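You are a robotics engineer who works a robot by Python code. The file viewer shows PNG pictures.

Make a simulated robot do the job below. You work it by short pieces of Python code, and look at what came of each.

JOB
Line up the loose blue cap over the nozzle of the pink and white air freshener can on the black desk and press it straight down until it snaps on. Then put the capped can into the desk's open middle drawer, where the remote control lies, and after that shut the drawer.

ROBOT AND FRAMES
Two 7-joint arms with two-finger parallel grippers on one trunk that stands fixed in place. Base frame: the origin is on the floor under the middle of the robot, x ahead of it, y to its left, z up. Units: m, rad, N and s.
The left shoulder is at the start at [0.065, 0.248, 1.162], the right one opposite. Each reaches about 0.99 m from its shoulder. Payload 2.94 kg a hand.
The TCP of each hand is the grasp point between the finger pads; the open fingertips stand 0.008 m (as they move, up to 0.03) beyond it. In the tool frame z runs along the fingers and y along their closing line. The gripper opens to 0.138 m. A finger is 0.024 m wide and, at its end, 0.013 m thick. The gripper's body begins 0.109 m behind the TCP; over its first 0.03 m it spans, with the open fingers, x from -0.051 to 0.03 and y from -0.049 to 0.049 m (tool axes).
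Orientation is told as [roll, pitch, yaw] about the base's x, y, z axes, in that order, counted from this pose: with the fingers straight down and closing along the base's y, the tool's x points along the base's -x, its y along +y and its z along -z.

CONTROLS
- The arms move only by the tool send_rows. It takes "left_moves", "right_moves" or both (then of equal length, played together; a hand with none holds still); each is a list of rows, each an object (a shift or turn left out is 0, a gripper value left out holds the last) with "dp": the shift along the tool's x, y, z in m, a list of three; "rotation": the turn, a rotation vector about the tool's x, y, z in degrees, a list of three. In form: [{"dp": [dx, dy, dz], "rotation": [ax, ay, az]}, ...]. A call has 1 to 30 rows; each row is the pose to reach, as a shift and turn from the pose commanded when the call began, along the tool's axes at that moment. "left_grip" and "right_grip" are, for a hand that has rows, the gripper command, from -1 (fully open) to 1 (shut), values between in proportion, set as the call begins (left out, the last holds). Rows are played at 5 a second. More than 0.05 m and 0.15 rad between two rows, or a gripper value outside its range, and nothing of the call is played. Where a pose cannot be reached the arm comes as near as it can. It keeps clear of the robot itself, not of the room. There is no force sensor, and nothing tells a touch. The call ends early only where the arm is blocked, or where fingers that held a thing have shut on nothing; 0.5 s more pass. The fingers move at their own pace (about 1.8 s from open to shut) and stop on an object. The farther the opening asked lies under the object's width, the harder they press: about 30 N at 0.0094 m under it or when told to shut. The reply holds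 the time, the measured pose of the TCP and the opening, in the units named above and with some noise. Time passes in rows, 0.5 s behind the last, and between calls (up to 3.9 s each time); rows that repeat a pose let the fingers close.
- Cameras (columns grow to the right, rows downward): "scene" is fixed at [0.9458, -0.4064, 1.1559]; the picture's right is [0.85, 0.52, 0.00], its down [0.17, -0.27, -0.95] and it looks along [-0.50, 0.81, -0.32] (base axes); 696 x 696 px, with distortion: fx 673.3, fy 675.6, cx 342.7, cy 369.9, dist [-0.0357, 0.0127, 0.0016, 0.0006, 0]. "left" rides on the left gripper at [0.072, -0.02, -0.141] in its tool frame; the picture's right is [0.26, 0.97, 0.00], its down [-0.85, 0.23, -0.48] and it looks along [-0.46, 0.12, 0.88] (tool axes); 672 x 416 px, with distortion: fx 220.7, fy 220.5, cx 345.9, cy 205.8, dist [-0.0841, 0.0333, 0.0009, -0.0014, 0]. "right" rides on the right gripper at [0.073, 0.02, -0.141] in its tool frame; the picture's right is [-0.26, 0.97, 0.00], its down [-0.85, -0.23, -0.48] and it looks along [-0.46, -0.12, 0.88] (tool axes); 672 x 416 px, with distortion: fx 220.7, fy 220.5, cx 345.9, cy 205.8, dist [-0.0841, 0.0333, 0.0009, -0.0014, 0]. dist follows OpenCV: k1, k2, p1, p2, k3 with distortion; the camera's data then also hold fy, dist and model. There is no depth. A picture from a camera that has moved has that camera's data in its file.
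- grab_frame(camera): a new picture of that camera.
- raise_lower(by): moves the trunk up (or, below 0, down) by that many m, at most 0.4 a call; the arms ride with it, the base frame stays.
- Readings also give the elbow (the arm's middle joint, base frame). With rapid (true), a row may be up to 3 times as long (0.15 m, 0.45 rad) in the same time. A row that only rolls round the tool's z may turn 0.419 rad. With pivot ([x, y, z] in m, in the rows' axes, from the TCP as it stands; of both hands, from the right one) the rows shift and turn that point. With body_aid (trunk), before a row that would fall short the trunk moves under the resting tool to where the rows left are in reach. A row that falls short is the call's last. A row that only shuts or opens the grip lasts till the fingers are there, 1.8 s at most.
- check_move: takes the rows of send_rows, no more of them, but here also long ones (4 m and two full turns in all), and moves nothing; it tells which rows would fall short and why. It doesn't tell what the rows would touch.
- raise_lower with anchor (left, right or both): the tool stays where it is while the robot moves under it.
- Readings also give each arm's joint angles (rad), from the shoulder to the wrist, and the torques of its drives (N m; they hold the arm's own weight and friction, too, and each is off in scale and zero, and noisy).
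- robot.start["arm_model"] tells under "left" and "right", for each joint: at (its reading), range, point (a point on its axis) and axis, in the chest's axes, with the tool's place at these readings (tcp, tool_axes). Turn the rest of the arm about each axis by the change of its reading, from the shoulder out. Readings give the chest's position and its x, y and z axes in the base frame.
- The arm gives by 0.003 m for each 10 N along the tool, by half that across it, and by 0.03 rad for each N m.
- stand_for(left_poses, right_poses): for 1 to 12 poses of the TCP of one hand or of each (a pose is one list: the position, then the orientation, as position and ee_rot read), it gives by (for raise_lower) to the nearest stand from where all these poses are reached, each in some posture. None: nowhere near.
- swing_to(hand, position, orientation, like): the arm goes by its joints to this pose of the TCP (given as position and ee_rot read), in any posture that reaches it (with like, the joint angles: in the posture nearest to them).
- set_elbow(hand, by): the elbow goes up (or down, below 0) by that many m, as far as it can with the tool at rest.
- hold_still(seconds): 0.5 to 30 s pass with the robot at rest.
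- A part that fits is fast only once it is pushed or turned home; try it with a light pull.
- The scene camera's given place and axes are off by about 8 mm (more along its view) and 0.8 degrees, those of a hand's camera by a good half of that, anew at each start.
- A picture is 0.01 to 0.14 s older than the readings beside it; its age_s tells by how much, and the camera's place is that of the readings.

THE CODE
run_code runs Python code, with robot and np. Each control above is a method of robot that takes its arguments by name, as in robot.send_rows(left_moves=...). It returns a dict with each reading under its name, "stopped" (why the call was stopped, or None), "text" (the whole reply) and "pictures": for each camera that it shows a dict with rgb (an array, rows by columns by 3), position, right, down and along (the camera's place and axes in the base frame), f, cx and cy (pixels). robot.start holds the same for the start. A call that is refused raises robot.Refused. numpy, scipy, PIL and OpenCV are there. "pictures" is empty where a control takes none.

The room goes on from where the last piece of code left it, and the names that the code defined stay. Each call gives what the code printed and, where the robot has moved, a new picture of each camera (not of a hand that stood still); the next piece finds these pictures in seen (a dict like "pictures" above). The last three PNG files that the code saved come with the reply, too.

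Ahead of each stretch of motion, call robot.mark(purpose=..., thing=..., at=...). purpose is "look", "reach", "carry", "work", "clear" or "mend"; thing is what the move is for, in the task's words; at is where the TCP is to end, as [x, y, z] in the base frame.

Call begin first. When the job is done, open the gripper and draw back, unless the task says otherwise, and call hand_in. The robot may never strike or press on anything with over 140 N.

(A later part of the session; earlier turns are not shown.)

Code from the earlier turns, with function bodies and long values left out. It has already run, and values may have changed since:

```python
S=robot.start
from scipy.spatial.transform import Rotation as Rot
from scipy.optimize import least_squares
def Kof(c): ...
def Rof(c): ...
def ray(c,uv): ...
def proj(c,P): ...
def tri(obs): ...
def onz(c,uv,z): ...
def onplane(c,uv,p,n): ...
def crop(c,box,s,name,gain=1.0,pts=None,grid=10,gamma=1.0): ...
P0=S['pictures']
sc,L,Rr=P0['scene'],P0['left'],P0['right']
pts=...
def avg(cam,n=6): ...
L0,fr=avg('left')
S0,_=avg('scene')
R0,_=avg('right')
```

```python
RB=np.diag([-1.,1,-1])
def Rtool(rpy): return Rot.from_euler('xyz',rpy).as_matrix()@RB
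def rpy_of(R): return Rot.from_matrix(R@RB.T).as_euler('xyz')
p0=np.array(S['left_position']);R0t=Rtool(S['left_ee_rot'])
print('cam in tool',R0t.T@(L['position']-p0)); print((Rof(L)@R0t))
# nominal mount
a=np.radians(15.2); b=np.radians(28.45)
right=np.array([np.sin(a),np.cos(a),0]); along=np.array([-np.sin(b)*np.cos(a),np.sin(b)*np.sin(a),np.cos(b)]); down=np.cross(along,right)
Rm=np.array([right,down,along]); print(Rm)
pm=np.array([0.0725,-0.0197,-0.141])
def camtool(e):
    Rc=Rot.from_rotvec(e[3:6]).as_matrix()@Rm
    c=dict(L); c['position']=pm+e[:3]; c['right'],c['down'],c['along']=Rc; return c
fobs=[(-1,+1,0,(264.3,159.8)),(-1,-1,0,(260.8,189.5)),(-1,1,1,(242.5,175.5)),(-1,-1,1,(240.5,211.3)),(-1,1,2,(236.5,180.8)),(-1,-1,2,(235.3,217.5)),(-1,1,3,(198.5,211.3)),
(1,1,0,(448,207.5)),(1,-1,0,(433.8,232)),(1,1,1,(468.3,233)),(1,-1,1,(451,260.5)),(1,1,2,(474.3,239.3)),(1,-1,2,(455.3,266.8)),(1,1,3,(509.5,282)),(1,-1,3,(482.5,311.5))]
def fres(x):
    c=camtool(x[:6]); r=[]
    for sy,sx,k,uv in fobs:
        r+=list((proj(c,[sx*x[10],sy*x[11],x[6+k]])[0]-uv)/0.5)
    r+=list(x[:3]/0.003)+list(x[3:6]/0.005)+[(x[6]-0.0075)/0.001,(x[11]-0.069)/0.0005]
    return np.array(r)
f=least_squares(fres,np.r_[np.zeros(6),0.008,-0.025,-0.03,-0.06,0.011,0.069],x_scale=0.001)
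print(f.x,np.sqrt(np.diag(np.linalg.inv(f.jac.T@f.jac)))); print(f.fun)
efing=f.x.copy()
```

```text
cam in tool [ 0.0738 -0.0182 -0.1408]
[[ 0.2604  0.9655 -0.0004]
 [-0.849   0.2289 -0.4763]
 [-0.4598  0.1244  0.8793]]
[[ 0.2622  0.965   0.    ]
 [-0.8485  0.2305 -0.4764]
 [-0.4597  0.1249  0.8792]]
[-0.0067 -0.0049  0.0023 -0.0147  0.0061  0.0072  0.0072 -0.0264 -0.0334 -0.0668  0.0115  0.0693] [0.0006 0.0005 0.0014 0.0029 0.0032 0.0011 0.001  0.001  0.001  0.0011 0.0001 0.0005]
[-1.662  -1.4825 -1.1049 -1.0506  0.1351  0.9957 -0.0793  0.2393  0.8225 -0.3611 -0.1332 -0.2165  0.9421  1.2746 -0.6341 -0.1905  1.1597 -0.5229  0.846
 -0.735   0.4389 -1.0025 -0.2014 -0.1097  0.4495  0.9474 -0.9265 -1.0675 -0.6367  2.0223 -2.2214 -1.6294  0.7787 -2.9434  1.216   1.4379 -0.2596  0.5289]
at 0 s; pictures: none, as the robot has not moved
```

```python
def adj(c,e,Rt=np.eye(3)):
    c2=dict(c); c2['position']=np.array(c['position'])+Rt@e[:3]
    U,_,Vt=np.linalg.svd(Rof(c)); Rc=Rot.from_rotvec(e[3:6]).as_matrix()@(U@Vt)
    c2['right'],c2['down'],c2['along']=Rc; return c2
def toolpose(c):
    U,_,Vt=np.linalg.svd(Rof(c)); Rt=(U@Vt).T@Rm
    return np.array(c['position'])-Rt@pm,Rt
def adjL(c,e): return adj(c,e,toolpose(c)[1])
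AM=S['arm_model']['left']
def fk(q,cp=None,ca=None):
    cp=np.array(S['chest position']) if cp is None else np.array(cp); ca=np.array(S['chest axes']).T if ca is None else np.array(ca).T
    R=np.eye(3);t=np.zeros(3);P=[]
    for i in range(7):
        p=np.array(AM['point'][i]);Ri=Rot.from_rotvec(np.array(AM['axis'][i])*(q[i]-AM['at'][i])).as_matrix()
        P.append(R@p+t)
        t=R@(p-Ri@p)+t;R=R@Ri
    return cp+ca@(R@np.array(AM['tcp'])+t), ca@R@np.array(AM['tool_axes']).T, np.array([cp+ca@p for p in P])
lo,hi=np.array(AM['range']).T
def ik(p,R,q0,dz=0,w=0.02):
    cp=np.array(S['chest position'])+[0,0,dz]
    def r(q):
        pp,RR,_=fk(q,cp); return np.r_[(pp-p)*10,Rot.from_matrix(RR@R.T).as_rotvec()*2,w*(q-q0)]
    s=least_squares(r,np.clip(q0,lo+.021,hi-.021),bounds=(lo+.02,hi-.02)); return s.x,np.linalg.norm(s.fun[:6]),fk(s.x,cp)[2]
q0=np.array(S['left_joint angles']); print(fk(q0))
def RT(r,p,y): return Rtool(np.radians([r,p,y]))
print(RT(0,-90,40))
for yaw in (0,20,40,60):
    q=q0
    print('yaw',yaw)
    for nm,p,R in [('cap',[.516,.741,.81],RT(0,0,yaw)),('over',[.617,.649,1.03],RT(0,0,yaw)),('press',[.617,.649,.96],RT(0,0,yaw))]:
        q,e,P=ik(np.array(p),R,q); print(nm,q,round(e,4),P[3])
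```

```text
(array([0.4346, 0.5674, 1.1389]), array([[-1.    ,  0.0018,  0.0002],
       [ 0.0018,  1.    ,  0.0019],
       [-0.0002,  0.0018, -1.    ]]), array([[0.0546, 0.1749, 1.1601],
       [0.0651, 0.2481, 1.1616],
       [0.061 , 0.349 , 1.2107],
       [0.082 , 0.5817, 1.3335],
       [0.1928, 0.5754, 1.3639],
       [0.4345, 0.5668, 1.3959],
       [0.4345, 0.567 , 1.3408]]))
[[-0.     -0.6428  0.766 ]
 [-0.      0.766   0.6428]
 [-1.     -0.     -0.    ]]
yaw 0
cap [ 0.5989  1.4014 -0.5742  1.1798  1.498  -1.4366 -0.1312] 0.0005 [0.1894 0.5999 1.1154]
over [ 1.17    1.3102 -0.6352  1.0935  1.4047 -1.8895  0.0116] 0.0003 [0.286  0.5561 1.1836]
press [ 1.0335  1.2998 -0.6299  1.1473  1.4116 -1.7699  0.0328] 0.0001 [0.2743 0.5634 1.1535]
yaw 20
cap [ 0.5968  1.3996 -0.5691  1.1795  1.4949 -1.4389  0.2176] 0.0005 [0.1893 0.5998 1.1148]
over [ 1.1685  1.3088 -0.6312  1.0933  1.4019 -1.8912  0.3603] 0.0003 [0.2862 0.556  1.1831]
press [ 1.0319  1.2983 -0.6257  1.1471  1.4088 -1.7718  0.3815] 0.0001 [0.2744 0.5633 1.153 ]
yaw 40
cap [ 0.5946  1.3976 -0.5635  1.1792  1.4916 -1.4413  0.5663] 0.0004 [0.1893 0.5997 1.114 ]
over [ 1.1669  1.3074 -0.6269  1.0931  1.399  -1.893   0.709 ] 0.0003 [0.2864 0.5558 1.1826]
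press [ 1.0301  1.2967 -0.6211  1.1468  1.4057 -1.7739  0.7302] 0.0001 [0.2745 0.5632 1.1524]
yaw 60
cap [ 0.5922  1.3955 -0.5575  1.1789  1.488  -1.444   0.915 ] 0.0004 [0.1892 0.5996 1.1132]
over [ 1.1651  1.3058 -0.6222  1.0928  1.3957 -1.8949  1.0576] 0.0003 [0.2866 0.5557 1.1821]
press [ 1.0283  1.2949 -0.6161  1.1466  1.4023 -1.7761  1.0788] 0.0001 [0.2747 0.563  1.1517]
at 0 s; pictures: none, as the robot has not moved
```

```python
from scipy.spatial.transform import Slerp
def follow(q,seq,n=12,show=True):
    out=[]
    for (p1,R1,d1,_),(p2,R2,d2,nm) in zip(seq[:-1],seq[1:]):
        sl=Slerp([0,1],Rot.from_matrix([R1,R2])); em=0
        for t in np.linspace(0,1,n+1)[1:]:
            q,e,P=ik(np.array(p1)*(1-t)+np.array(p2)*t,sl(t).as_matrix(),q,d1*(1-t)+d2*t); em=max(em,e)
        if show: print(f'{nm:8s}',q.round(2),round(em,3),'elbow',P[3].round(3),'wrist',P[5].round(3))
    return q
qp,_,_=ik(np.array([.617,.649,.96]),RT(0,0,25),q0)
for psi in (30,45,60,75):
  for xd in (0.345,):
    print('psi',psi,xd)
    d=np.array([np.cos(np.radians(psi)),np.sin(np.radians(psi)),0]); c=np.array([.617,.649,.855])
    seq=[([.617,.649,.96],RT(0,0,25),0,''),(c-0.05*d+[0,0,.11],RT(0,-40,psi),0,'back'),(c-0.013*d,RT(0,-90,psi),0,'grasp'),(c-0.013*d+[0,0,.04],RT(0,-90,psi),0,'lift'),([.40,.48,.80],RT(0,-30,80),0,'mid'),([xd,.46,.65],RT(0,0,90),-0.15,'above'),([xd,.46,.415],RT(0,0,90),-0.15,'place'),([xd,.46,.62],RT(0,0,90),-0.15,'up'),([.28,.25,.62],RT(0,-25,90),-0.15,'front'),([.28,.27,.52],RT(0,-30,90),-0.15,'front2'),([.28,.60,.52],RT(0,-45,90),-0.15,'shut')]
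    follow(qp,seq)
```

```text
psi 30 0.345
back     [ 0.25  1.92 -0.52  2.07  0.92 -0.81  1.43] 0.0 elbow [0.097 0.604 1.276] wrist [0.431 0.541 1.162]
grasp    [ 0.06  1.22 -0.6   1.56 -0.95 -0.93  2.34] 0.0 elbow [0.083 0.594 1.013] wrist [0.383 0.514 0.855]
lift     [ 0.04  1.29 -0.56  1.66 -0.86 -0.95  2.29] 0.0 elbow [0.079 0.604 1.04 ] wrist [0.383 0.514 0.895]
mid      [ 0.14  1.14 -0.43  2.39  0.59 -1.99  2.24] 0.0 elbow [0.105 0.581 0.991] wrist [0.378 0.353 1.023]
above    [-0.18  1.03  0.16  2.41  1.12 -1.86  2.17] 0.0 elbow [0.015 0.572 0.823] wrist [0.345 0.46  0.907]
place    [-0.17  0.8  -0.26  1.95  0.67 -1.42  1.97] 0.0 elbow [0.001 0.513 0.748] wrist [0.345 0.46  0.672]
up       [-0.19  1.    0.09  2.37  1.04 -1.8   2.14] 0.0 elbow [0.009 0.566 0.814] wrist [0.345 0.46  0.877]
front    [ 0.59  0.98 -1.08  2.49  0.99 -1.99  2.98] 0.705 elbow [0.234 0.525 0.822] wrist [0.354 0.187 0.828]
front2   [ 0.36  0.9  -1.27  2.41  0.41 -1.99  2.98] 0.666 elbow [0.165 0.514 0.766] wrist [0.277 0.178 0.747]
shut     [ 0.25  1.46 -1.27  2.18  0.33 -1.57  2.84] 0.226 elbow [0.106 0.615 0.941] wrist [0.28  0.418 0.702]
psi 45 0.345
back     [ 0.43  1.67 -0.51  2.06  0.86 -1.26  1.55] 0.0 elbow [0.13  0.617 1.196] wrist [0.465 0.497 1.162]
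grasp    [ 0.27  1.18 -0.82  1.6  -0.67 -1.29  2.18] 0.0 elbow [0.134 0.582 1.003] wrist [0.426 0.458 0.855]
lift     [ 0.26  1.25 -0.78  1.7  -0.61 -1.31  2.12] 0.0 elbow [0.131 0.592 1.026] wrist [0.426 0.458 0.895]
mid      [ 0.14  1.14 -0.43  2.39  0.59 -1.99  2.24] 0.0 elbow [0.105 0.581 0.991] wrist [0.378 0.353 1.023]
above    [-0.18  1.03  0.16  2.41  1.12 -1.86  2.17] 0.0 elbow [0.015 0.572 0.823] wrist [0.345 0.46  0.907]
place    [-0.17  0.8  -0.26  1.95  0.67 -1.42  1.97] 0.0 elbow [0.001 0.513 0.749] wrist [0.345 0.46  0.672]
up       [-0.19  1.    0.09  2.37  1.04 -1.8   2.14] 0.0 elbow [0.009 0.566 0.814] wrist [0.345 0.46  0.877]
front    [ 0.59  0.98 -1.08  2.49  0.99 -1.99  2.98] 0.705 elbow [0.234 0.525 0.822] wrist [0.354 0.187 0.828]
front2   [ 0.36  0.9  -1.27  2.41  0.41 -1.99  2.98] 0.666 elbow [0.165 0.514 0.766] wrist [0.277 0.178 0.747]
shut     [ 0.25  1.46 -1.27  2.18  0.33 -1.57  2.84] 0.226 elbow [0.106 0.615 0.941] wrist [0.28  0.418 0.702]
psi 60 0.345
back     [ 0.65  1.49 -0.61  1.99  0.81 -1.59  1.71] 0.0 elbow [0.182 0.605 1.148] wrist [0.509 0.463 1.162]
grasp    [ 0.53  1.14 -1.09  1.55 -0.41 -1.62  2.17] 0.0 elbow [0.203 0.562 1.008] wrist [0.482 0.415 0.855]
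lift     [ 0.54  1.2  -1.06  1.65 -0.37 -1.64  2.12] 0.0 elbow [0.199 0.573 1.03 ] wrist [0.482 0.415 0.895]
mid      [ 0.14  1.16 -0.45  2.39  0.61 -1.97  2.26] 0.0 elbow [0.107 0.584 0.999] wrist [0.378 0.353 1.023]
above    [-0.19  1.06  0.15  2.41  1.13 -1.82  2.19] 0.0 elbow [0.015 0.579 0.835] wrist [0.345 0.46  0.907]
place    [-0.16  0.83 -0.28  1.95  0.68 -1.4   1.99] 0.0 elbow [0.003 0.519 0.754] wrist [0.345 0.46  0.672]
up       [-0.2   1.04  0.08  2.37  1.05 -1.77  2.16] 0.0 elbow [0.009 0.573 0.825] wrist [0.345 0.46  0.877]
front    [ 0.59  0.98 -1.08  2.49  0.99 -1.99  2.98] 0.705 elbow [0.234 0.525 0.822] wrist [0.354 0.187 0.828]
front2   [ 0.36  0.9  -1.27  2.41  0.41 -1.99  2.98] 0.666 elbow [0.165 0.514 0.766] wrist [0.277 0.178 0.747]
shut     [ 0.25  1.46 -1.27  2.18  0.33 -1.57  2.84] 0.226 elbow [0.106 0.615 0.941] wrist [0.28  0.418 0.702]
psi 75 0.345
back     [ 0.82  1.34 -0.71  1.84  0.79 -1.82  1.87] 0.0 elbow [0.235 0.582 1.123] wrist [0.561 0.441 1.162]
grasp    [ 0.75  1.04 -1.27  1.42 -0.15 -1.85  2.22] 0.0 elbow [0.265 0.53  1.011] wrist [0.547 0.388 0.855]
lift     [ 0.77  1.1  -1.24  1.51 -0.13 -1.88  2.16] 0.0 elbow [0.262 0.542 1.033] wrist [0.547 0.388 0.895]
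mid      [ 0.35  1.42 -0.76  2.42  0.76 -1.76  2.48] 0.0 elbow [0.14  0.61  1.094] wrist [0.378 0.353 1.023]
above    [ 0.02  1.91 -0.5   2.43  1.34 -0.94  2.44] 0.0 elbow [0.093 0.607 1.116] wrist [0.345 0.46  0.907]
place    [ 0.07  1.25 -0.81  1.98  0.84 -1.02  2.35] 0.0 elbow [0.081 0.597 0.87 ] wrist [0.345 0.46  0.672]
up       [ 0.03  1.79 -0.55  2.4   1.24 -0.99  2.45] 0.0 elbow [0.09  0.617 1.074] wrist [0.345 0.46  0.877]
front    [ 0.59  0.98 -1.08  2.49  0.99 -1.99  2.98] 0.705 elbow [0.234 0.525 0.822] wrist [0.354 0.187 0.828]
front2   [ 0.36  0.9  -1.27  2.41  0.41 -1.99  2.98] 0.666 elbow [0.165 0.514 0.766] wrist [0.277 0.178 0.747]
shut     [ 0.25  1.46 -1.27  2.18  0.33 -1.57  2.84] 0.226 elbow [0.106 0.615 0.941] wrist [0.28  0.418 0.702]
at 0 s; pictures: none, as the robot has not moved
```

```python
crop(L0,(295,0,425,330),4,'a.png',gamma=0.6,grid=20)
crop(S0,(160,480,330,665),7,'b.png',gamma=0.55)
crop(S0,(250,335,400,545),6,'c.png',gamma=0.55)
```

```text
at 0 s; pictures: a.png, b.png, c.png
```

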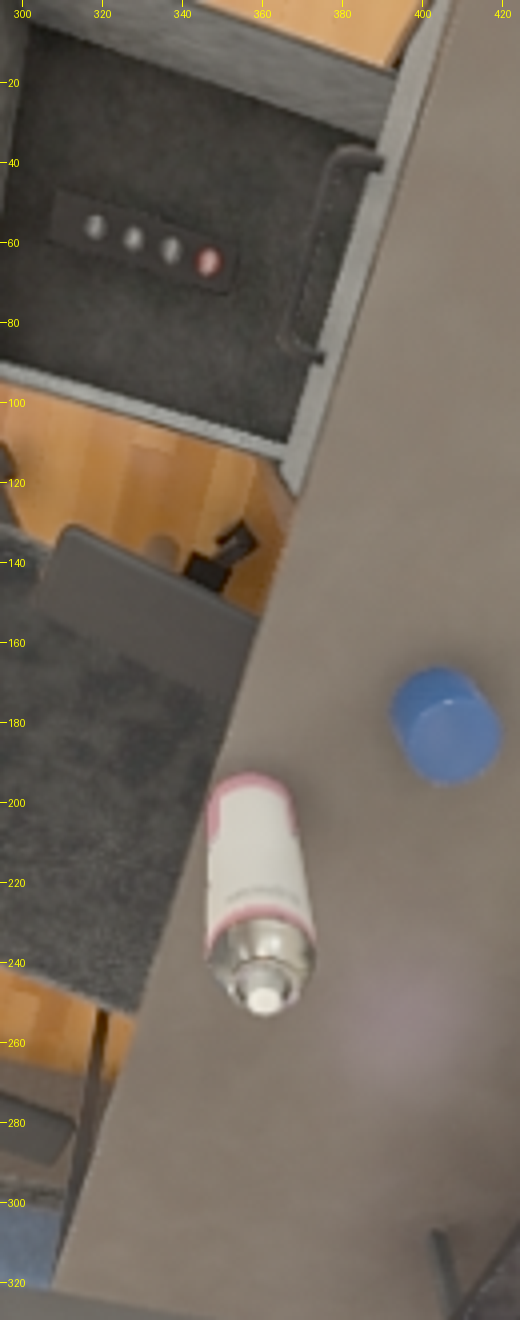

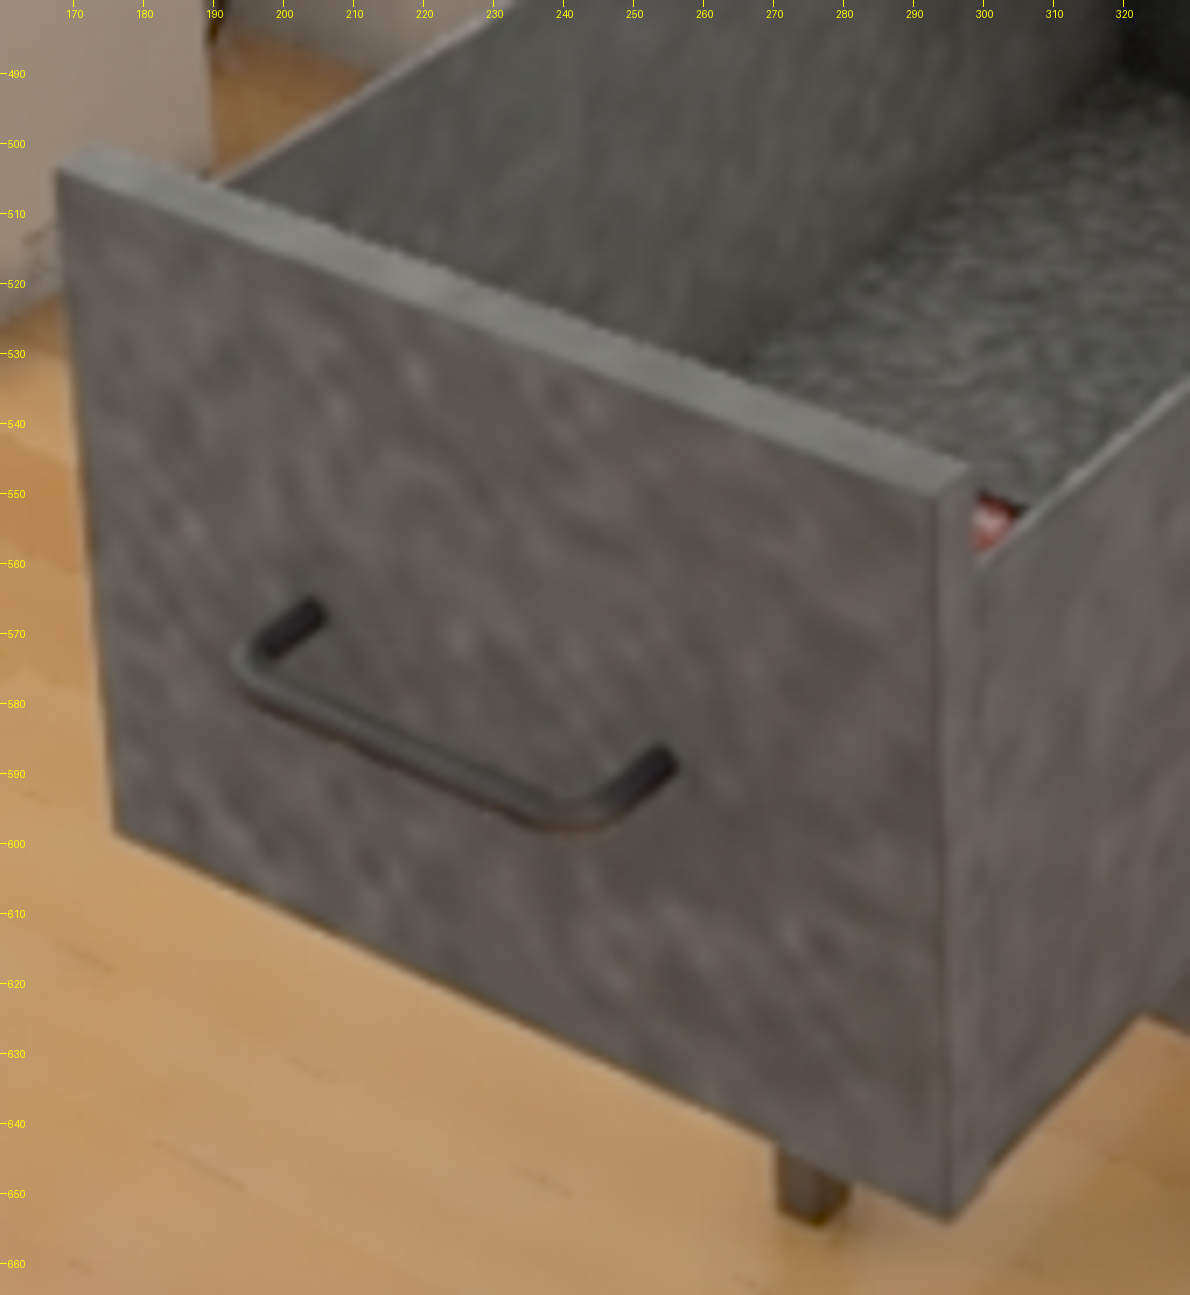

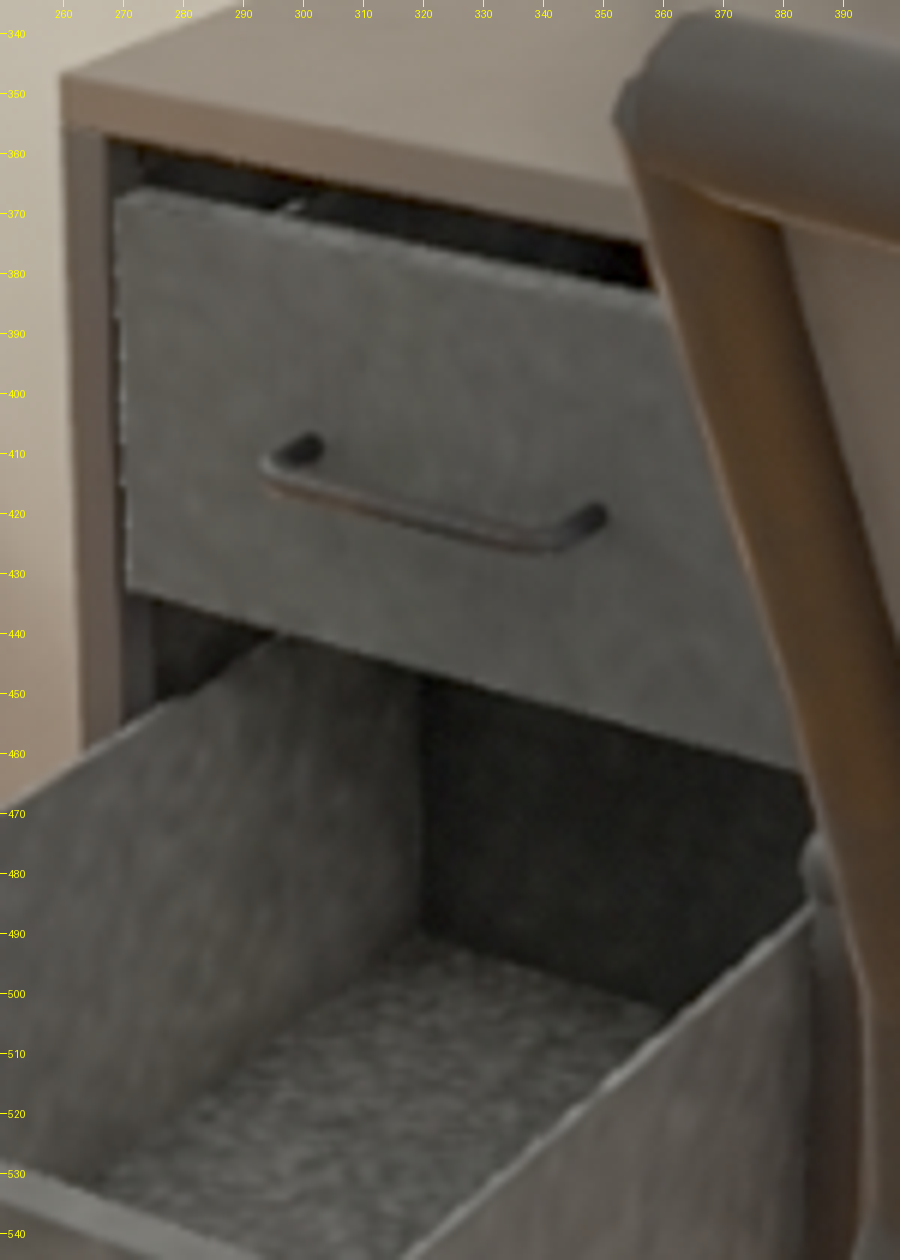

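```python
from types import SimpleNamespace as NS
PAR=dict(yaw=0.,zd=.76,yd=.62,xdl=.115,xf0=.145,xf1=.415,yf=.315,zf1=.555,zf0=.367,tf=.012,xh0=.226,xh1=.337,zh=.466,yt=.618,zth=.65,ztb=.57,zfl=.372,xi0=.15,xi1=.41,zs=.54,yb=.85,
 rx=.28,ry=.526,rz=.39,cx=.617,cy=.649,cr=.027,zn=.955,zsh=.92,px=.516,py=.741,pr=.027,ph=.045,
 fz0=.0075,fz1=-.026,fz2=-.033,fz3=-.067,fw=.0115,fy=.069)
for k in 'SLR':
    for i in range(6): PAR[f'{k}{i}']=0.
CAMS={'S':('S',S0),'L0':('L',L0),'R0':('R',R0)}
def getcam(name,p):
    k,c=CAMS[name]; e=np.array([getattr(p,f'{k}{i}') for i in range(6)])
    if k=='S': return adj(c,e)
    if k=='R': return adj(c,e,RB)
    return adjL(c,e)
def D(p,x,y,z):
    c,s=np.cos(p.yaw),np.sin(p.yaw); x-=.28;y-=.62
    return np.array([.28+c*x-s*y,.62+s*x+c*y,z])
def DX(p): return np.array([np.cos(p.yaw),np.sin(p.yaw),0])
def DY(p): return np.array([-np.sin(p.yaw),np.cos(p.yaw),0])
OBS=[]
def pt(cam,uv,fn,s=.7): OBS.append(('pt',cam,[uv],fn,s))
def ln(cam,uvs,fn,s=.7): OBS.append(('ln',cam,uvs,fn,s))
def cir(cam,uvs,fn,s=.5): OBS.append(('cir',cam,uvs,fn,s))
def cyl(cam,uvs,fn,s=.5): OBS.append(('cyl',cam,uvs,fn,s))
pt('S',(167.3,503.8),lambda p:D(p,p.xf0,p.yf,p.zf1)); pt('S',(293,550.7),lambda p:D(p,p.xf1,p.yf,p.zf1))
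pt('S',(175.7,598.3),lambda p:D(p,p.xf0,p.yf,p.zf0)); pt('S',(295.3,654.3),lambda p:D(p,p.xf1,p.yf,p.zf0))
pt('S',(298.3,546.3),lambda p:D(p,p.xf1,p.yf+p.tf,p.zf1))
pt('L0',(268.3,88.5),lambda p:D(p,p.xf1,p.yf,p.zf1)); pt('R0',(429,58),lambda p:D(p,p.xf1,p.yf,p.zf1)); pt('R0',(412.3,64),lambda p:D(p,p.xf1,p.yf,p.zf0))
pt('S',(203.8,567),lambda p:D(p,p.xh0,p.yf,p.zh)); pt('S',(254,588.3),lambda p:D(p,p.xh1,p.yf,p.zh)); pt('R0',(415.5,35.3),lambda p:D(p,p.xh1,p.yf,p.zh))
pt('S',(301.5,408.7),lambda p:D(p,p.xh0,p.yt,p.zth)); pt('S',(348.5,420),lambda p:D(p,p.xh1,p.yt,p.zth))
pt('L0',(389.8,40.3),lambda p:D(p,p.xh0,p.yt,p.zth)); pt('L0',(375,89),lambda p:D(p,p.xh1,p.yt,p.zth))
pt('S',(270.7,432.7),lambda p:D(p,p.xf0,p.yt,p.ztb)); ln('S',[(383,463.3),(330,449.3)],lambda p:(D(p,0,p.yt,p.ztb),DX(p)))
ln('L0',[(393.3,19),(382.7,55),(366.5,109)],lambda p:(D(p,0,p.yt,p.ztb),DX(p))); ln('R0',[(543,2),(540,22)],lambda p:(D(p,0,p.yt,p.ztb),DX(p)))
pt('S',(259.5,346.7),lambda p:D(p,p.xdl,p.yd,p.zd)); ln('S',[(353,365.8)],lambda p:(D(p,0,p.yd,p.zd),DX(p)))
ln('S',[(260,356),(262.5,458)],lambda p:(D(p,p.xdl,p.yd,0),np.array([0,0,1.])))
ln('L0',[(359.5,155),(329,250),(408,2),(308.5,318),(385,72)],lambda p:(D(p,0,p.yd,p.zd),DX(p)))
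ln('R0',[(619.5,1),(580.5,130),(560,200),(598,63)],lambda p:(D(p,0,p.yd,p.zd),DX(p)),1.2)
pt('L0',(301.5,5),lambda p:D(p,p.xi0,p.yf+p.tf,p.zfl)); pt('L0',(289.7,88),lambda p:D(p,p.xi1,p.yf+p.tf,p.zfl))
ln('L0',[(388,35)],lambda p:(D(p,p.xi0,0,p.zfl),DY(p))); ln('L0',[(366,110.3)],lambda p:(D(p,p.xi1,0,p.zfl),DY(p)))
pt('S',(320,490),lambda p:D(p,p.xi0,p.yb,p.zfl),1.); ln('S',[(265,530.5)],lambda p:(D(p,p.xi0,0,p.zfl),DY(p)),1.)
ln('S',[(192,505.7),(230,481.3),(265,459.3)],lambda p:(D(p,p.xi0,0,p.zs),DY(p))); ln('S',[(306,552.3),(360,503.5),(383,486)],lambda p:(D(p,p.xi1,0,p.zs),DY(p)))
ln('L0',[(343,.5),(391,17.5)],lambda p:(D(p,p.xi0,0,p.zs),DY(p))); ln('L0',[(290,93),(362,114)],lambda p:(D(p,p.xi1,0,p.zs),DY(p)))
for c,uv in [('S',(300.7,553.7)),('L0',(346.7,65)),('R0',(468.5,1.5))]: pt(c,uv,lambda p:np.array([p.rx,p.ry,p.rz]))
pt('S',(504,272.7),lambda p:np.array([p.cx,p.cy,p.zn]),.5); pt('L0',(360.5,249.7),lambda p:np.array([p.cx,p.cy,p.zn]),.4)
cyl('S',[(484.3,300),(480.3,358),(519.7,303),(514.3,365)],lambda p:(p.cx,p.cy,p.cr))
cyl('L0',[(346.2,205),(346.2,230),(368,207),(372.5,230)],lambda p:(p.cx,p.cy,p.cr))
cyl('R0',[(620,83.7),(668,79.3),(620,112.7),(668,113.5)],lambda p:(p.cx,p.cy,p.cr),.8)
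cir('L0',[(357,192.6),(350,195.3),(364,195.6)],lambda p:(p.cx,p.cy,p.zd+.001,p.cr))
cir('L0',[(360,228.7),(351,231.7),(369,231.8)],lambda p:(p.cx,p.cy,p.zsh,p.cr-.0005))
pt('S',(502.4,293.3),lambda p:np.array([p.cx,p.cy,p.zsh]),.7)
pt('S',(462.2,337),lambda p:np.array([p.px,p.py,p.zd+p.ph]),.5); pt('L0',(408,185),lambda p:np.array([p.px,p.py,p.zd+p.ph]),.5)
cyl('S',[(447,345),(476.5,348)],lambda p:(p.px,p.py,p.pr)); cir('L0',[(404.5,166),(392,177),(395.5,169.7)],lambda p:(p.px,p.py,p.zd,p.pr)); cir('L0',[(407,196.3),(419.8,183.5)],lambda p:(p.px,p.py,p.zd+p.ph-.002,p.pr))
pL0,RL0=toolpose(L0)
for sy,sx,k,uv in fobs: pt('L0',uv,(lambda sy,sx,k:lambda p:pL0+RL0@np.array([sx*p.fw,sy*p.fy,getattr(p,f'fz{k}')]))(sy,sx,k),.7)
for sx,k,uv in [(1,0,(398.7,155.7)),(-1,0,(411.7,156)),(1,1,(399.5,134.7)),(-1,1,(412.5,134.7)),(1,3,(401,109)),(-1,3,(414,108.5))]:
    pt('S',uv,(lambda sx,k:lambda p:pL0+RL0@np.array([sx*p.fw,p.fy,getattr(p,f'fz{k}')]))(sx,k),.7)
pt('S',(369.5,157),lambda p:pL0+RL0@np.array([-p.fw,-p.fy,p.fz0]))
PRI=[lambda p:(p.fz0-.0075)/.001,lambda p:(p.fy-.069)/.0005]
def obsres(o,p,cams):
    t,cn,uvs,fn,s=o;c=cams[cn];g=fn(p);r=[]
    if t=='pt': return list((proj(c,g)[0]-uvs[0])/s)
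    for uv in uvs:
        o_,d=ray(c,uv)
        if t=='ln':
            n=np.cross(g[0]-o_,g[1]);n/=np.linalg.norm(n); r.append(c['f']*(n@d)/s)
        elif t=='cyl':
            v=np.array([g[0],g[1]])-o_[:2]; h=np.linalg.norm(d[:2]); u=d[:2]/h
            r.append((abs(u[0]*v[1]-u[1]*v[0])-g[2])/(np.linalg.norm(v)/h)*c['f']/s)
        elif t=='cir':
            tt=(g[2]-o_[2])/d[2]; P=o_+tt*d; w=P[:2]-np.array(g[:2]); rr=np.linalg.norm(w); w=np.r_[w/rr,0]; tg=np.cross([0,0,1.],w); n=np.cross(d,tg); n/=np.linalg.norm(n)
            r.append((rr-g[3])*abs(n@w)/tt*c['f']/s)
    return r
def solve(show=True,thr=2.0):
    keys=list(PAR)
    def res(x,det=False):
        p=NS(**dict(zip(keys,x))); cams={n:getcam(n,p) for n in CAMS}; r=[]
        for o in OBS:
            rr=obsres(o,p,cams); r+=rr
            if det and np.max(np.abs(rr))>thr: print('  resid',o[0],o[1],o[2][:3],np.round(rr,1))
        for k,sp,sr in (('S',.006,.010),('L',.0035,.006),('R',.0035,.006)):
            r+=[getattr(p,f'{k}{i}')/(sp if i<3 else sr) for i in range(6)]
        return np.array(r+[f(p) for f in PRI])
    f=least_squares(res,np.array([PAR[k] for k in keys]),x_scale=.001,loss='soft_l1',f_scale=2)
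    sd=np.sqrt(np.diag(np.linalg.pinv(f.jac.T@f.jac))); PAR.update(dict(zip(keys,f.x))); res(f.x,True)
    if show: print('; '.join(f'{k} {v:.4f}±{s*1000:.1f}' for k,v,s in zip(keys,f.x,sd)))
    return NS(**PAR)
M=solve()
```

```text
yaw -0.0041±3.2; zd 0.7614±2.6; yd 0.6089±1.5; xdl 0.1363±2.8; xf0 0.1566±2.7; xf1 0.4251±1.6; yf 0.3140±2.0; zf1 0.5567±3.6; zf0 0.3600±4.8; tf 0.0161±1.5; xh0 0.2351±2.1; xh1 0.3454±1.7; zh 0.4569±4.2; yt 0.6109±1.7; zth 0.6496±3.2; ztb 0.5789±3.5; zfl 0.3639±5.6; xi0 0.1607±2.9; xi1 0.4196±2.0; zs 0.5288±3.9; yb 0.7875±5.9; rx 0.2909±2.4; ry 0.5195±2.6; rz 0.3864±5.0; cx 0.6173±1.1; cy 0.6381±1.2; cr 0.0277±0.4; zn 0.9550±1.7; zsh 0.9236±1.9; px 0.5185±1.1; py 0.7286±1.7; pr 0.0278±0.5; ph 0.0508±1.4; fz0 0.0070±1.0; fz1 -0.0263±1.1; fz2 -0.0332±1.1; fz3 -0.0665±1.1; fw 0.0116±0.2; fy 0.0693±0.4; S0 0.0071±4.4; S1 -0.0006±4.9; S2 -0.0017±3.7; S3 0.0015±3.2; S4 -0.0033±3.4; S5 0.0024±2.2; L0 -0.0057±0.6; L1 -0.0055±0.6; L2 0.0032±1.3; L3 -0.0051±2.4; L4 0.0048±3.4; L5 0.0081±1.6; R0 -0.0014±2.9; R1 0.0022±3.2; R2 0.0030±3.2; R3 0.0058±3.4; R4 -0.0001±3.9; R5 -0.0038±3.6
at 0 s; pictures: none, as the robot has not moved
```

```python
print(pL0,np.degrees(rpy_of(RL0)))
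CMD={'p':pL0.copy(),'R':RT(0,0,0)}
def gcmd(w): return float(np.clip(1-w/0.069,-1,1))
def rows_of(poses):
    return [{'dp':[float(v) for v in CMD['R'].T@(np.array(p)-CMD['p'])],'rotation':[float(v) for v in np.degrees(Rot.from_matrix(CMD['R'].T@R).as_rotvec())]} for p,R in poses]
def ease(n): t=np.linspace(0,1,n+1)[1:]; return t*t*(3-2*t)
def bez(ctrl,Rs,n):
    # Bezier path from the commanded pose through control points; orientation by de Casteljau too
    out=[]
    for t in ease(n):
        P=[CMD['p']]+[np.array(c,float) for c in ctrl]
        while len(P)>1: P=[a*(1-t)+b*t for a,b in zip(P[:-1],P[1:])]
        Q=[CMD['R']]+list(Rs)
        while len(Q)>1: Q=[a@Rot.from_rotvec(Rot.from_matrix(a.T@b).as_rotvec()*t).as_matrix() for a,b in zip(Q[:-1],Q[1:])]
        out.append((P[0],Q[0]))
    return out
LOG=[]
def play(poses,grip=None,**kw):
    a=dict(left_moves=rows_of(poses),**kw)
    if grip is not None: a['left_grip']=grip
    r=robot.send_rows(**a); LOG.append(r)
    CMD['p'],CMD['R']=np.array(poses[-1][0]),poses[-1][1]
    print('stopped',r['stopped'],'cmd',CMD['p'],rpy_of(CMD['R']))
    for k in ('clock','left_position','left_ee_rot','left_gripper_width','left_joint angles','left_joint torques','left_elbow','chest position'): print(' ',k,r[k])
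    if r['stopped']: print(r['text'])
    return r
def check(poses):
    r=robot.check_move(left_moves=rows_of(poses)); print(r['text']); return r
Rc=RT(0,0,17)
path=bez([[.5185,.7286,1.08],[.5185,.7286,.875]],[Rc,Rc],14)
check(path)
robot.mark(purpose='reach',thing='blue cap',at=[.5185,.7286,.805])
r=play(path,gcmd(.09))
```

```text
[0.4352 0.5689 1.1384] [ 0.0226  0.0676 -0.0448]
every row is in reach
stopped None cmd [0.5185 0.7286 0.875 ] [0.     0.     0.2967]
  clock 3.8
  left_position [0.5176, 0.7263, 0.8733]
  left_ee_rot [-0.003, 0.003, 0.295]
  left_gripper_width 0.0899
  left_joint angles [0.572, 1.433, -0.401, 1.276, 1.466, -1.592, 0.222]
  left_joint torques [12.57, 18.28, 8.17, 0.79, -1.06, -0.28, 0.1]
  left_elbow [0.1835, 0.6032, 1.1285]
  chest position [0.035, 0.0005, 1.162]
at 4 s; pictures: scene, left
```

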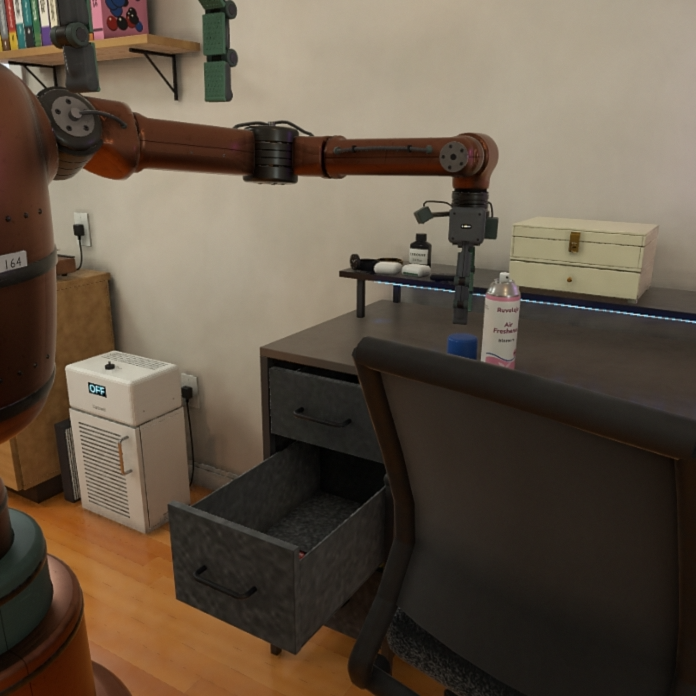

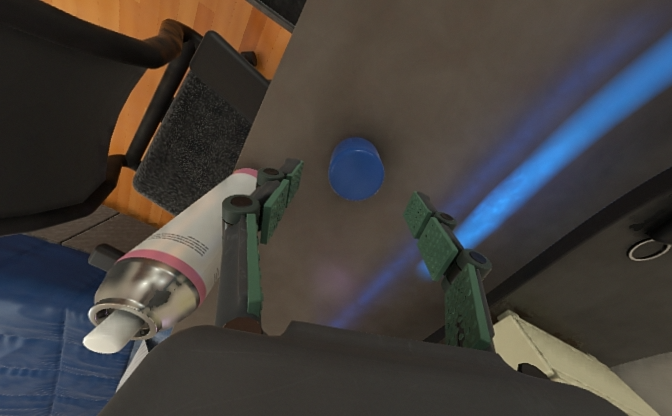

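```python
L1,_=avg('left'); S1,_=avg('scene')
pL1,RL1=toolpose(L1); print(pL1,rpy_of(RL1), toolpose(seen['left'])[0])
CAMS['L1']=('L',L1)
def circ(x,y,z,r,n=60): t=np.linspace(0,2*np.pi,n,endpoint=False); return np.c_[x+r*np.cos(t),y+r*np.sin(t),np.full(n,z)]
c1=getcam('L1',M)
crop(L1,(275,125,440,240),8,'a.png',gamma=.7,pts=proj(c1,np.r_[circ(M.px,M.py,M.zd,M.pr),circ(M.px,M.py,M.zd+M.ph,M.pr)]))
crop(L1,(70,160,270,365),6,'b.png',gamma=.8,pts=proj(c1,np.r_[circ(M.cx,M.cy,M.zd,M.cr),circ(M.cx,M.cy,M.zsh,M.cr),circ(M.cx,M.cy,M.zn,.007,20)]))
crop(S1,(435,255,530,375),9,'c.png',gamma=.6)
```

```text
[0.518  0.7274 0.8727] [-0.0019  0.0008  0.2955] [0.518  0.7274 0.8727]
at 4 s; pictures: a.png, b.png, c.png
```

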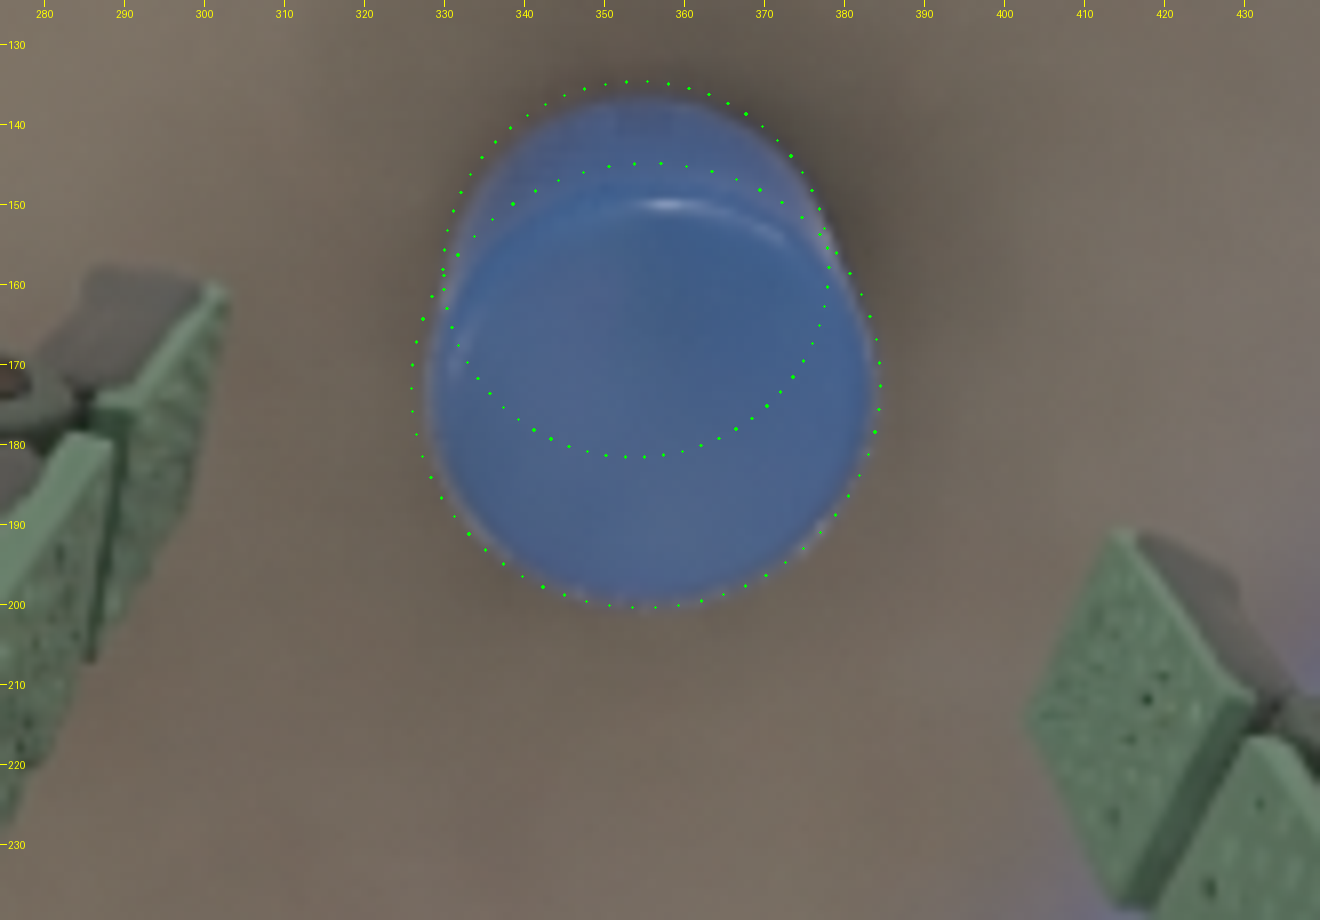

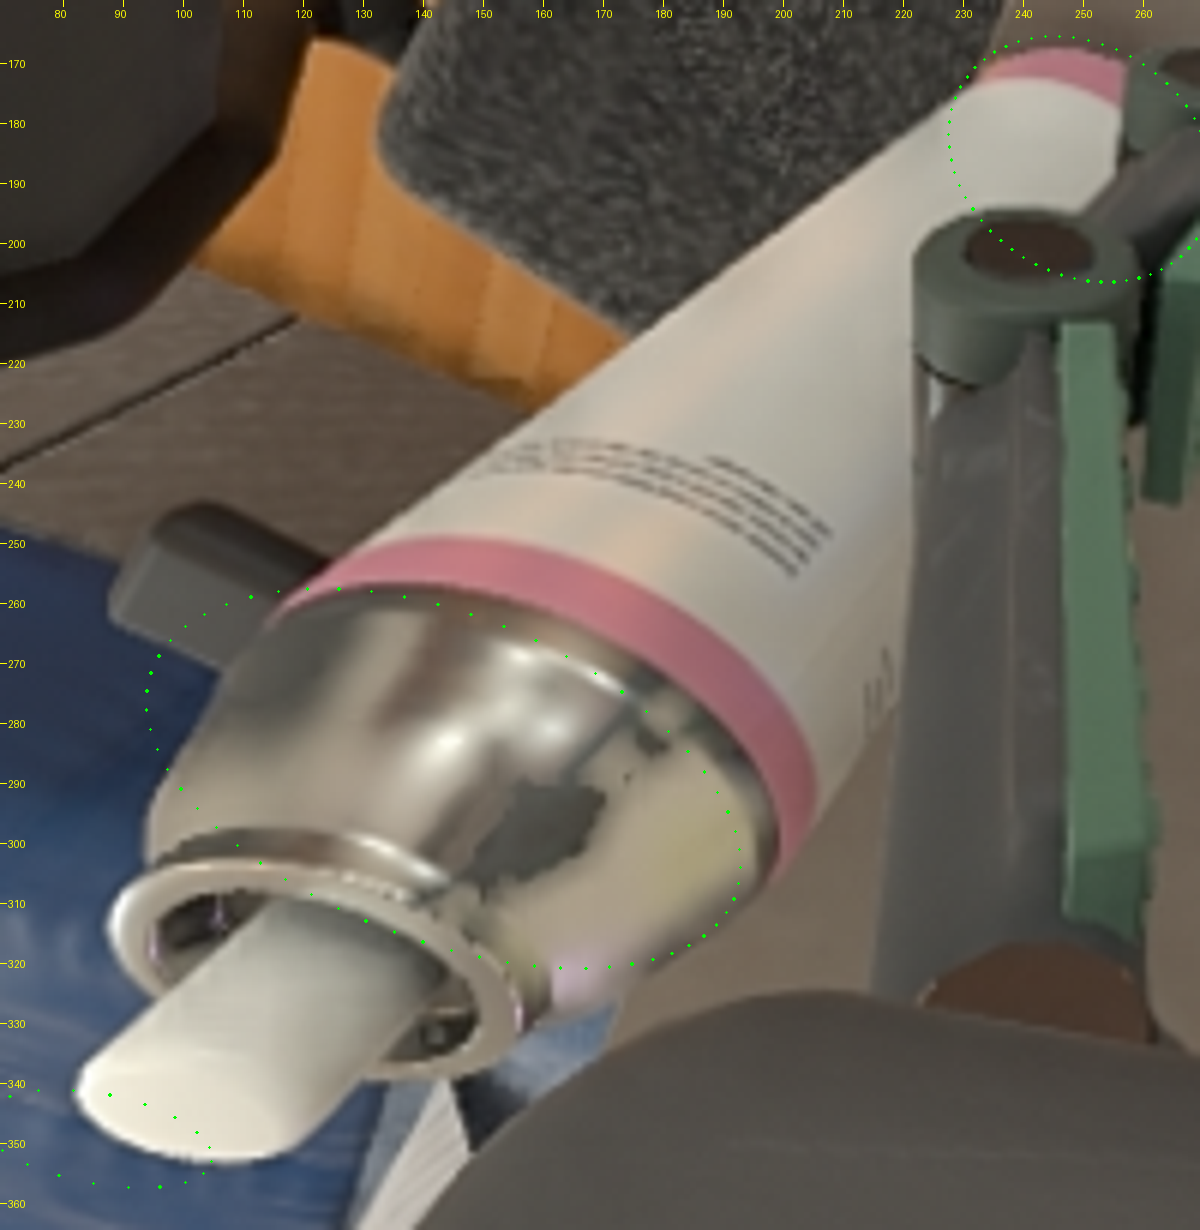

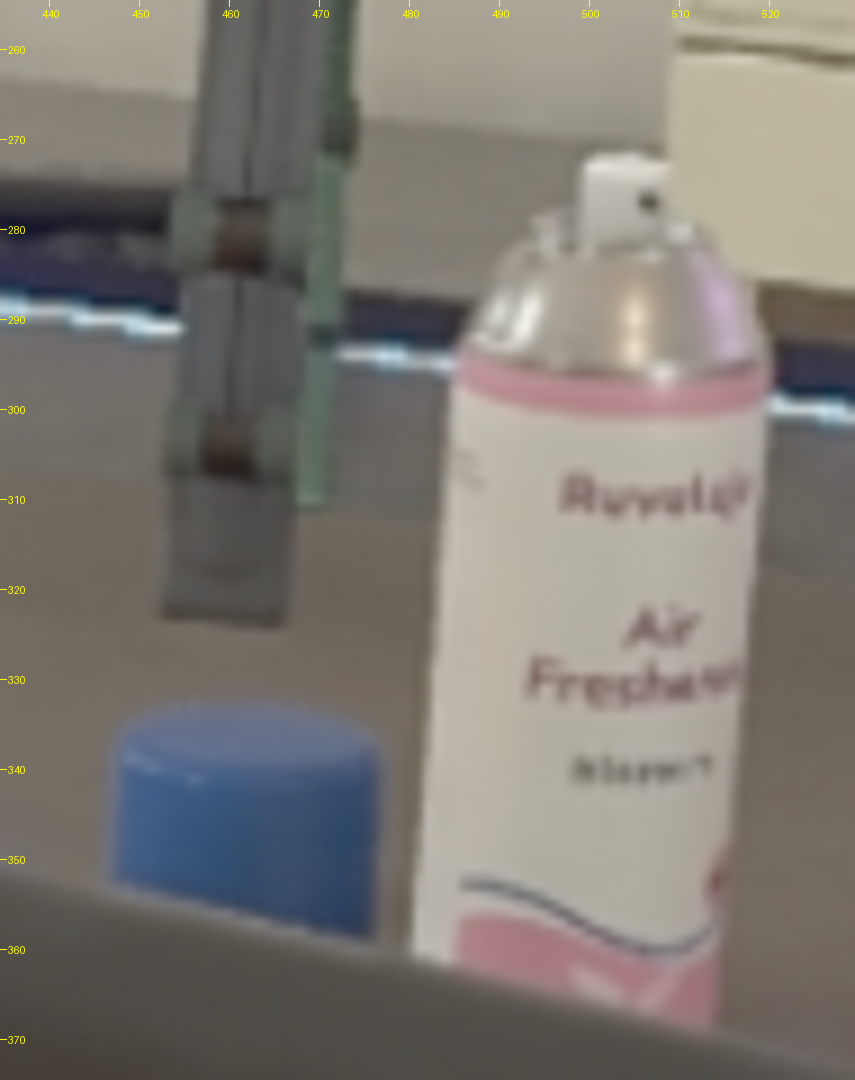

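```python
VIEWS=[]
def addview(name,c):
    CAMS[name]=('L',c)
    if name not in VIEWS:
        VIEWS.append(name)
        for i in range(6):
            PAR[f'v{name}_{i}']=0.
            PRI.append((lambda k,s:lambda p:getattr(p,k)/s)(f'v{name}_{i}',.0006 if i<3 else .0015))
def tp(name,p):
    pp,RR=toolpose(CAMS[name][1]); e=np.array([getattr(p,f'v{name}_{i}') for i in range(6)])
    return pp+e[:3],Rot.from_rotvec(e[3:]).as_matrix()@RR
def T(name,p,v): pp,RR=tp(name,p); return pp+RR@np.array(v)
def camat(c,pp,RR,p):
    ct=camtool(np.array([getattr(p,f'L{i}') for i in range(6)])); c2=dict(c)
    c2['position']=pp+RR@ct['position']; c2['right'],c2['down'],c2['along']=Rof(ct)@RR.T; return c2
def getcam(name,p):
    k,c=CAMS[name]; e=np.array([getattr(p,f'{k}{i}') for i in range(6)])
    if k=='S': return adj(c,e)
    if k=='R': return adj(c,e,RB)
    return camat(c,*tp(name,p),p)
addview('L0',L0); addview('L1',L1)
OBS[:]=OBS[:-(len(fobs)+7)]
def fpt(cam,view,uv,sx,sy,k,yk,dk,s=.7):
    pt(cam,uv,lambda p:T(view,p,[sx*p.fw,sy*getattr(p,yk),getattr(p,f'fz{k}')+(getattr(p,dk) if dk else 0)]),s)
for sy,sx,k,uv in fobs: fpt('L0','L0',uv,sx,sy,k,'fy',None)
for sx,k,uv in [(1,0,(398.7,155.7)),(-1,0,(411.7,156)),(1,1,(399.5,134.7)),(-1,1,(412.5,134.7)),(1,3,(401,109)),(-1,3,(414,108.5))]: fpt('S','L0',uv,sx,1,k,'fy',None)
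fpt('S','L0',(369.5,157),-1,-1,0,'fy',None)
PAR.update(fy1=.045,fd1=.018,rn=.0075,rr=.017,zr=.942); PRI.append(lambda p:(p.fy1-.045)/.0005)
for sy,sx,k,uv in [(-1,1,0,(303,160.3)),(-1,-1,0,(298,188)),(-1,1,1,(291,175.5)),(-1,-1,1,(286.3,207)),(1,1,0,(413.8,190.5)),(1,-1,0,(402.3,214.5)),(1,1,1,(427.7,211.7)),(1,-1,1,(414,237.7))]: fpt('L1','L1',uv,sx,sy,k,'fy1','fd1')
fpt('S','L1',(470.7,311),-1,1,0,'fy1','fd1')
pt('S',(459.2,323.8),lambda p:T('L1',p,[0,-p.fy1-.012,p.fz0+p.fd1]))
cir('L1',[(355,136.3),(343,139.5),(368,140.3),(335,147.5),(374,146.5)],lambda p:(p.px,p.py,p.zd,p.pr))
cir('L1',[(355,200.5),(327.6,174),(384.3,173),(335,192.5),(376,192.3)],lambda p:(p.px,p.py,p.zd+p.ph-.003,p.pr))
cyl('L1',[(220,180.5),(174,216.7),(158,228.3),(126,252.3),(216,281),(206,295)],lambda p:(p.cx,p.cy,p.cr),.7)
cir('L1',[(246,167.2),(238,168.7),(256,169.3)],lambda p:(p.cx,p.cy,p.zd+.002,p.cr),.7)
cir('L1',[(135,256.5),(120,259),(160,260.5),(180,270.5),(195,285),(199.3,298)],lambda p:(p.cx,p.cy,p.zsh,p.cr-.0003),.7)
cir('L1',[(82.3,341),(107,353.3),(92,350),(118,351)],lambda p:(p.cx,p.cy,p.zn-.001,p.rn),.7)
cyl('L1',[(90,330.7),(108,314.5),(128,341),(139,328.5)],lambda p:(p.cx,p.cy,p.rn),1.2)
cir('L1',[(87.7,313.5),(156.3,329),(142,339.3),(94,324.7),(110,302.5),(135,306.7)],lambda p:(p.cx,p.cy,p.zr,p.rr),1.)
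M=solve()
c1=getcam('L1',M)
crop(L1,(70,160,270,365),6,'b.png',gamma=.8,pts=proj(c1,np.r_[circ(M.cx,M.cy,M.zd,M.cr),circ(M.cx,M.cy,M.zsh,M.cr),circ(M.cx,M.cy,M.zn,M.rn,20),circ(M.cx,M.cy,M.zr,M.rr,40)]))
crop(L1,(200,0,330,180),6,'a.png',gamma=.6,pts=proj(c1,[D(M,x,M.yd,M.zd) for x in np.arange(.3,.65,.01)]))
```

```text
yaw -0.0027±3.1; zd 0.7584±1.8; yd 0.6098±1.3; xdl 0.1351±2.3; xf0 0.1552±2.2; xf1 0.4253±1.4; yf 0.3134±1.8; zf1 0.5516±2.5; zf0 0.3535±3.3; tf 0.0162±1.5; xh0 0.2342±1.7; xh1 0.3452±1.4; zh 0.4511±2.9; yt 0.6122±1.4; zth 0.6456±2.3; ztb 0.5744±2.4; zfl 0.3576±4.3; xi0 0.1593±2.3; xi1 0.4200±1.7; zs 0.5238±2.8; yb 0.7912±5.5; rx 0.2908±2.1; ry 0.5203±2.3; rz 0.3805±3.7; cx 0.6190±0.8; cy 0.6398±0.7; cr 0.0279±0.2; zn 0.9535±1.3; zsh 0.9201±1.3; px 0.5199±0.7; py 0.7305±0.7; pr 0.0279±0.3; ph 0.0518±1.3; fz0 0.0070±1.0; fz1 -0.0267±1.1; fz2 -0.0337±1.1; fz3 -0.0671±1.1; fw 0.0117±0.1; fy 0.0697±0.4; S0 0.0117±4.0; S1 -0.0072±3.8; S2 -0.0031±3.6; S3 0.0005±3.0; S4 -0.0033±3.2; S5 0.0039±1.9; L0 -0.0054±0.5; L1 -0.0060±0.4; L2 0.0022±1.2; L3 -0.0047±2.1; L4 0.0027±2.4; L5 0.0088±1.5; R0 -0.0017±3.0; R1 0.0013±3.0; R2 0.0027±3.1; R3 0.0066±3.3; R4 0.0009±3.7; R5 -0.0034±3.5; vL0_0 0.0001±0.5; vL0_1 0.0003±0.6; vL0_2 -0.0003±0.6; vL0_3 0.0001±1.4; vL0_4 -0.0007±1.4; vL0_5 -0.0003±1.4; vL1_0 -0.0002±0.5; vL1_1 -0.0002±0.6; vL1_2 0.0004±0.6; vL1_3 0.0003±1.4; vL1_4 0.0001±1.5; vL1_5 -0.0000±1.4; fy1 0.0458±0.3; fd1 0.0163±0.5; rn 0.0081±0.4; rr 0.0164±0.6; zr 0.9416±1.4
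at 4 s; pictures: b.png, a.png
```

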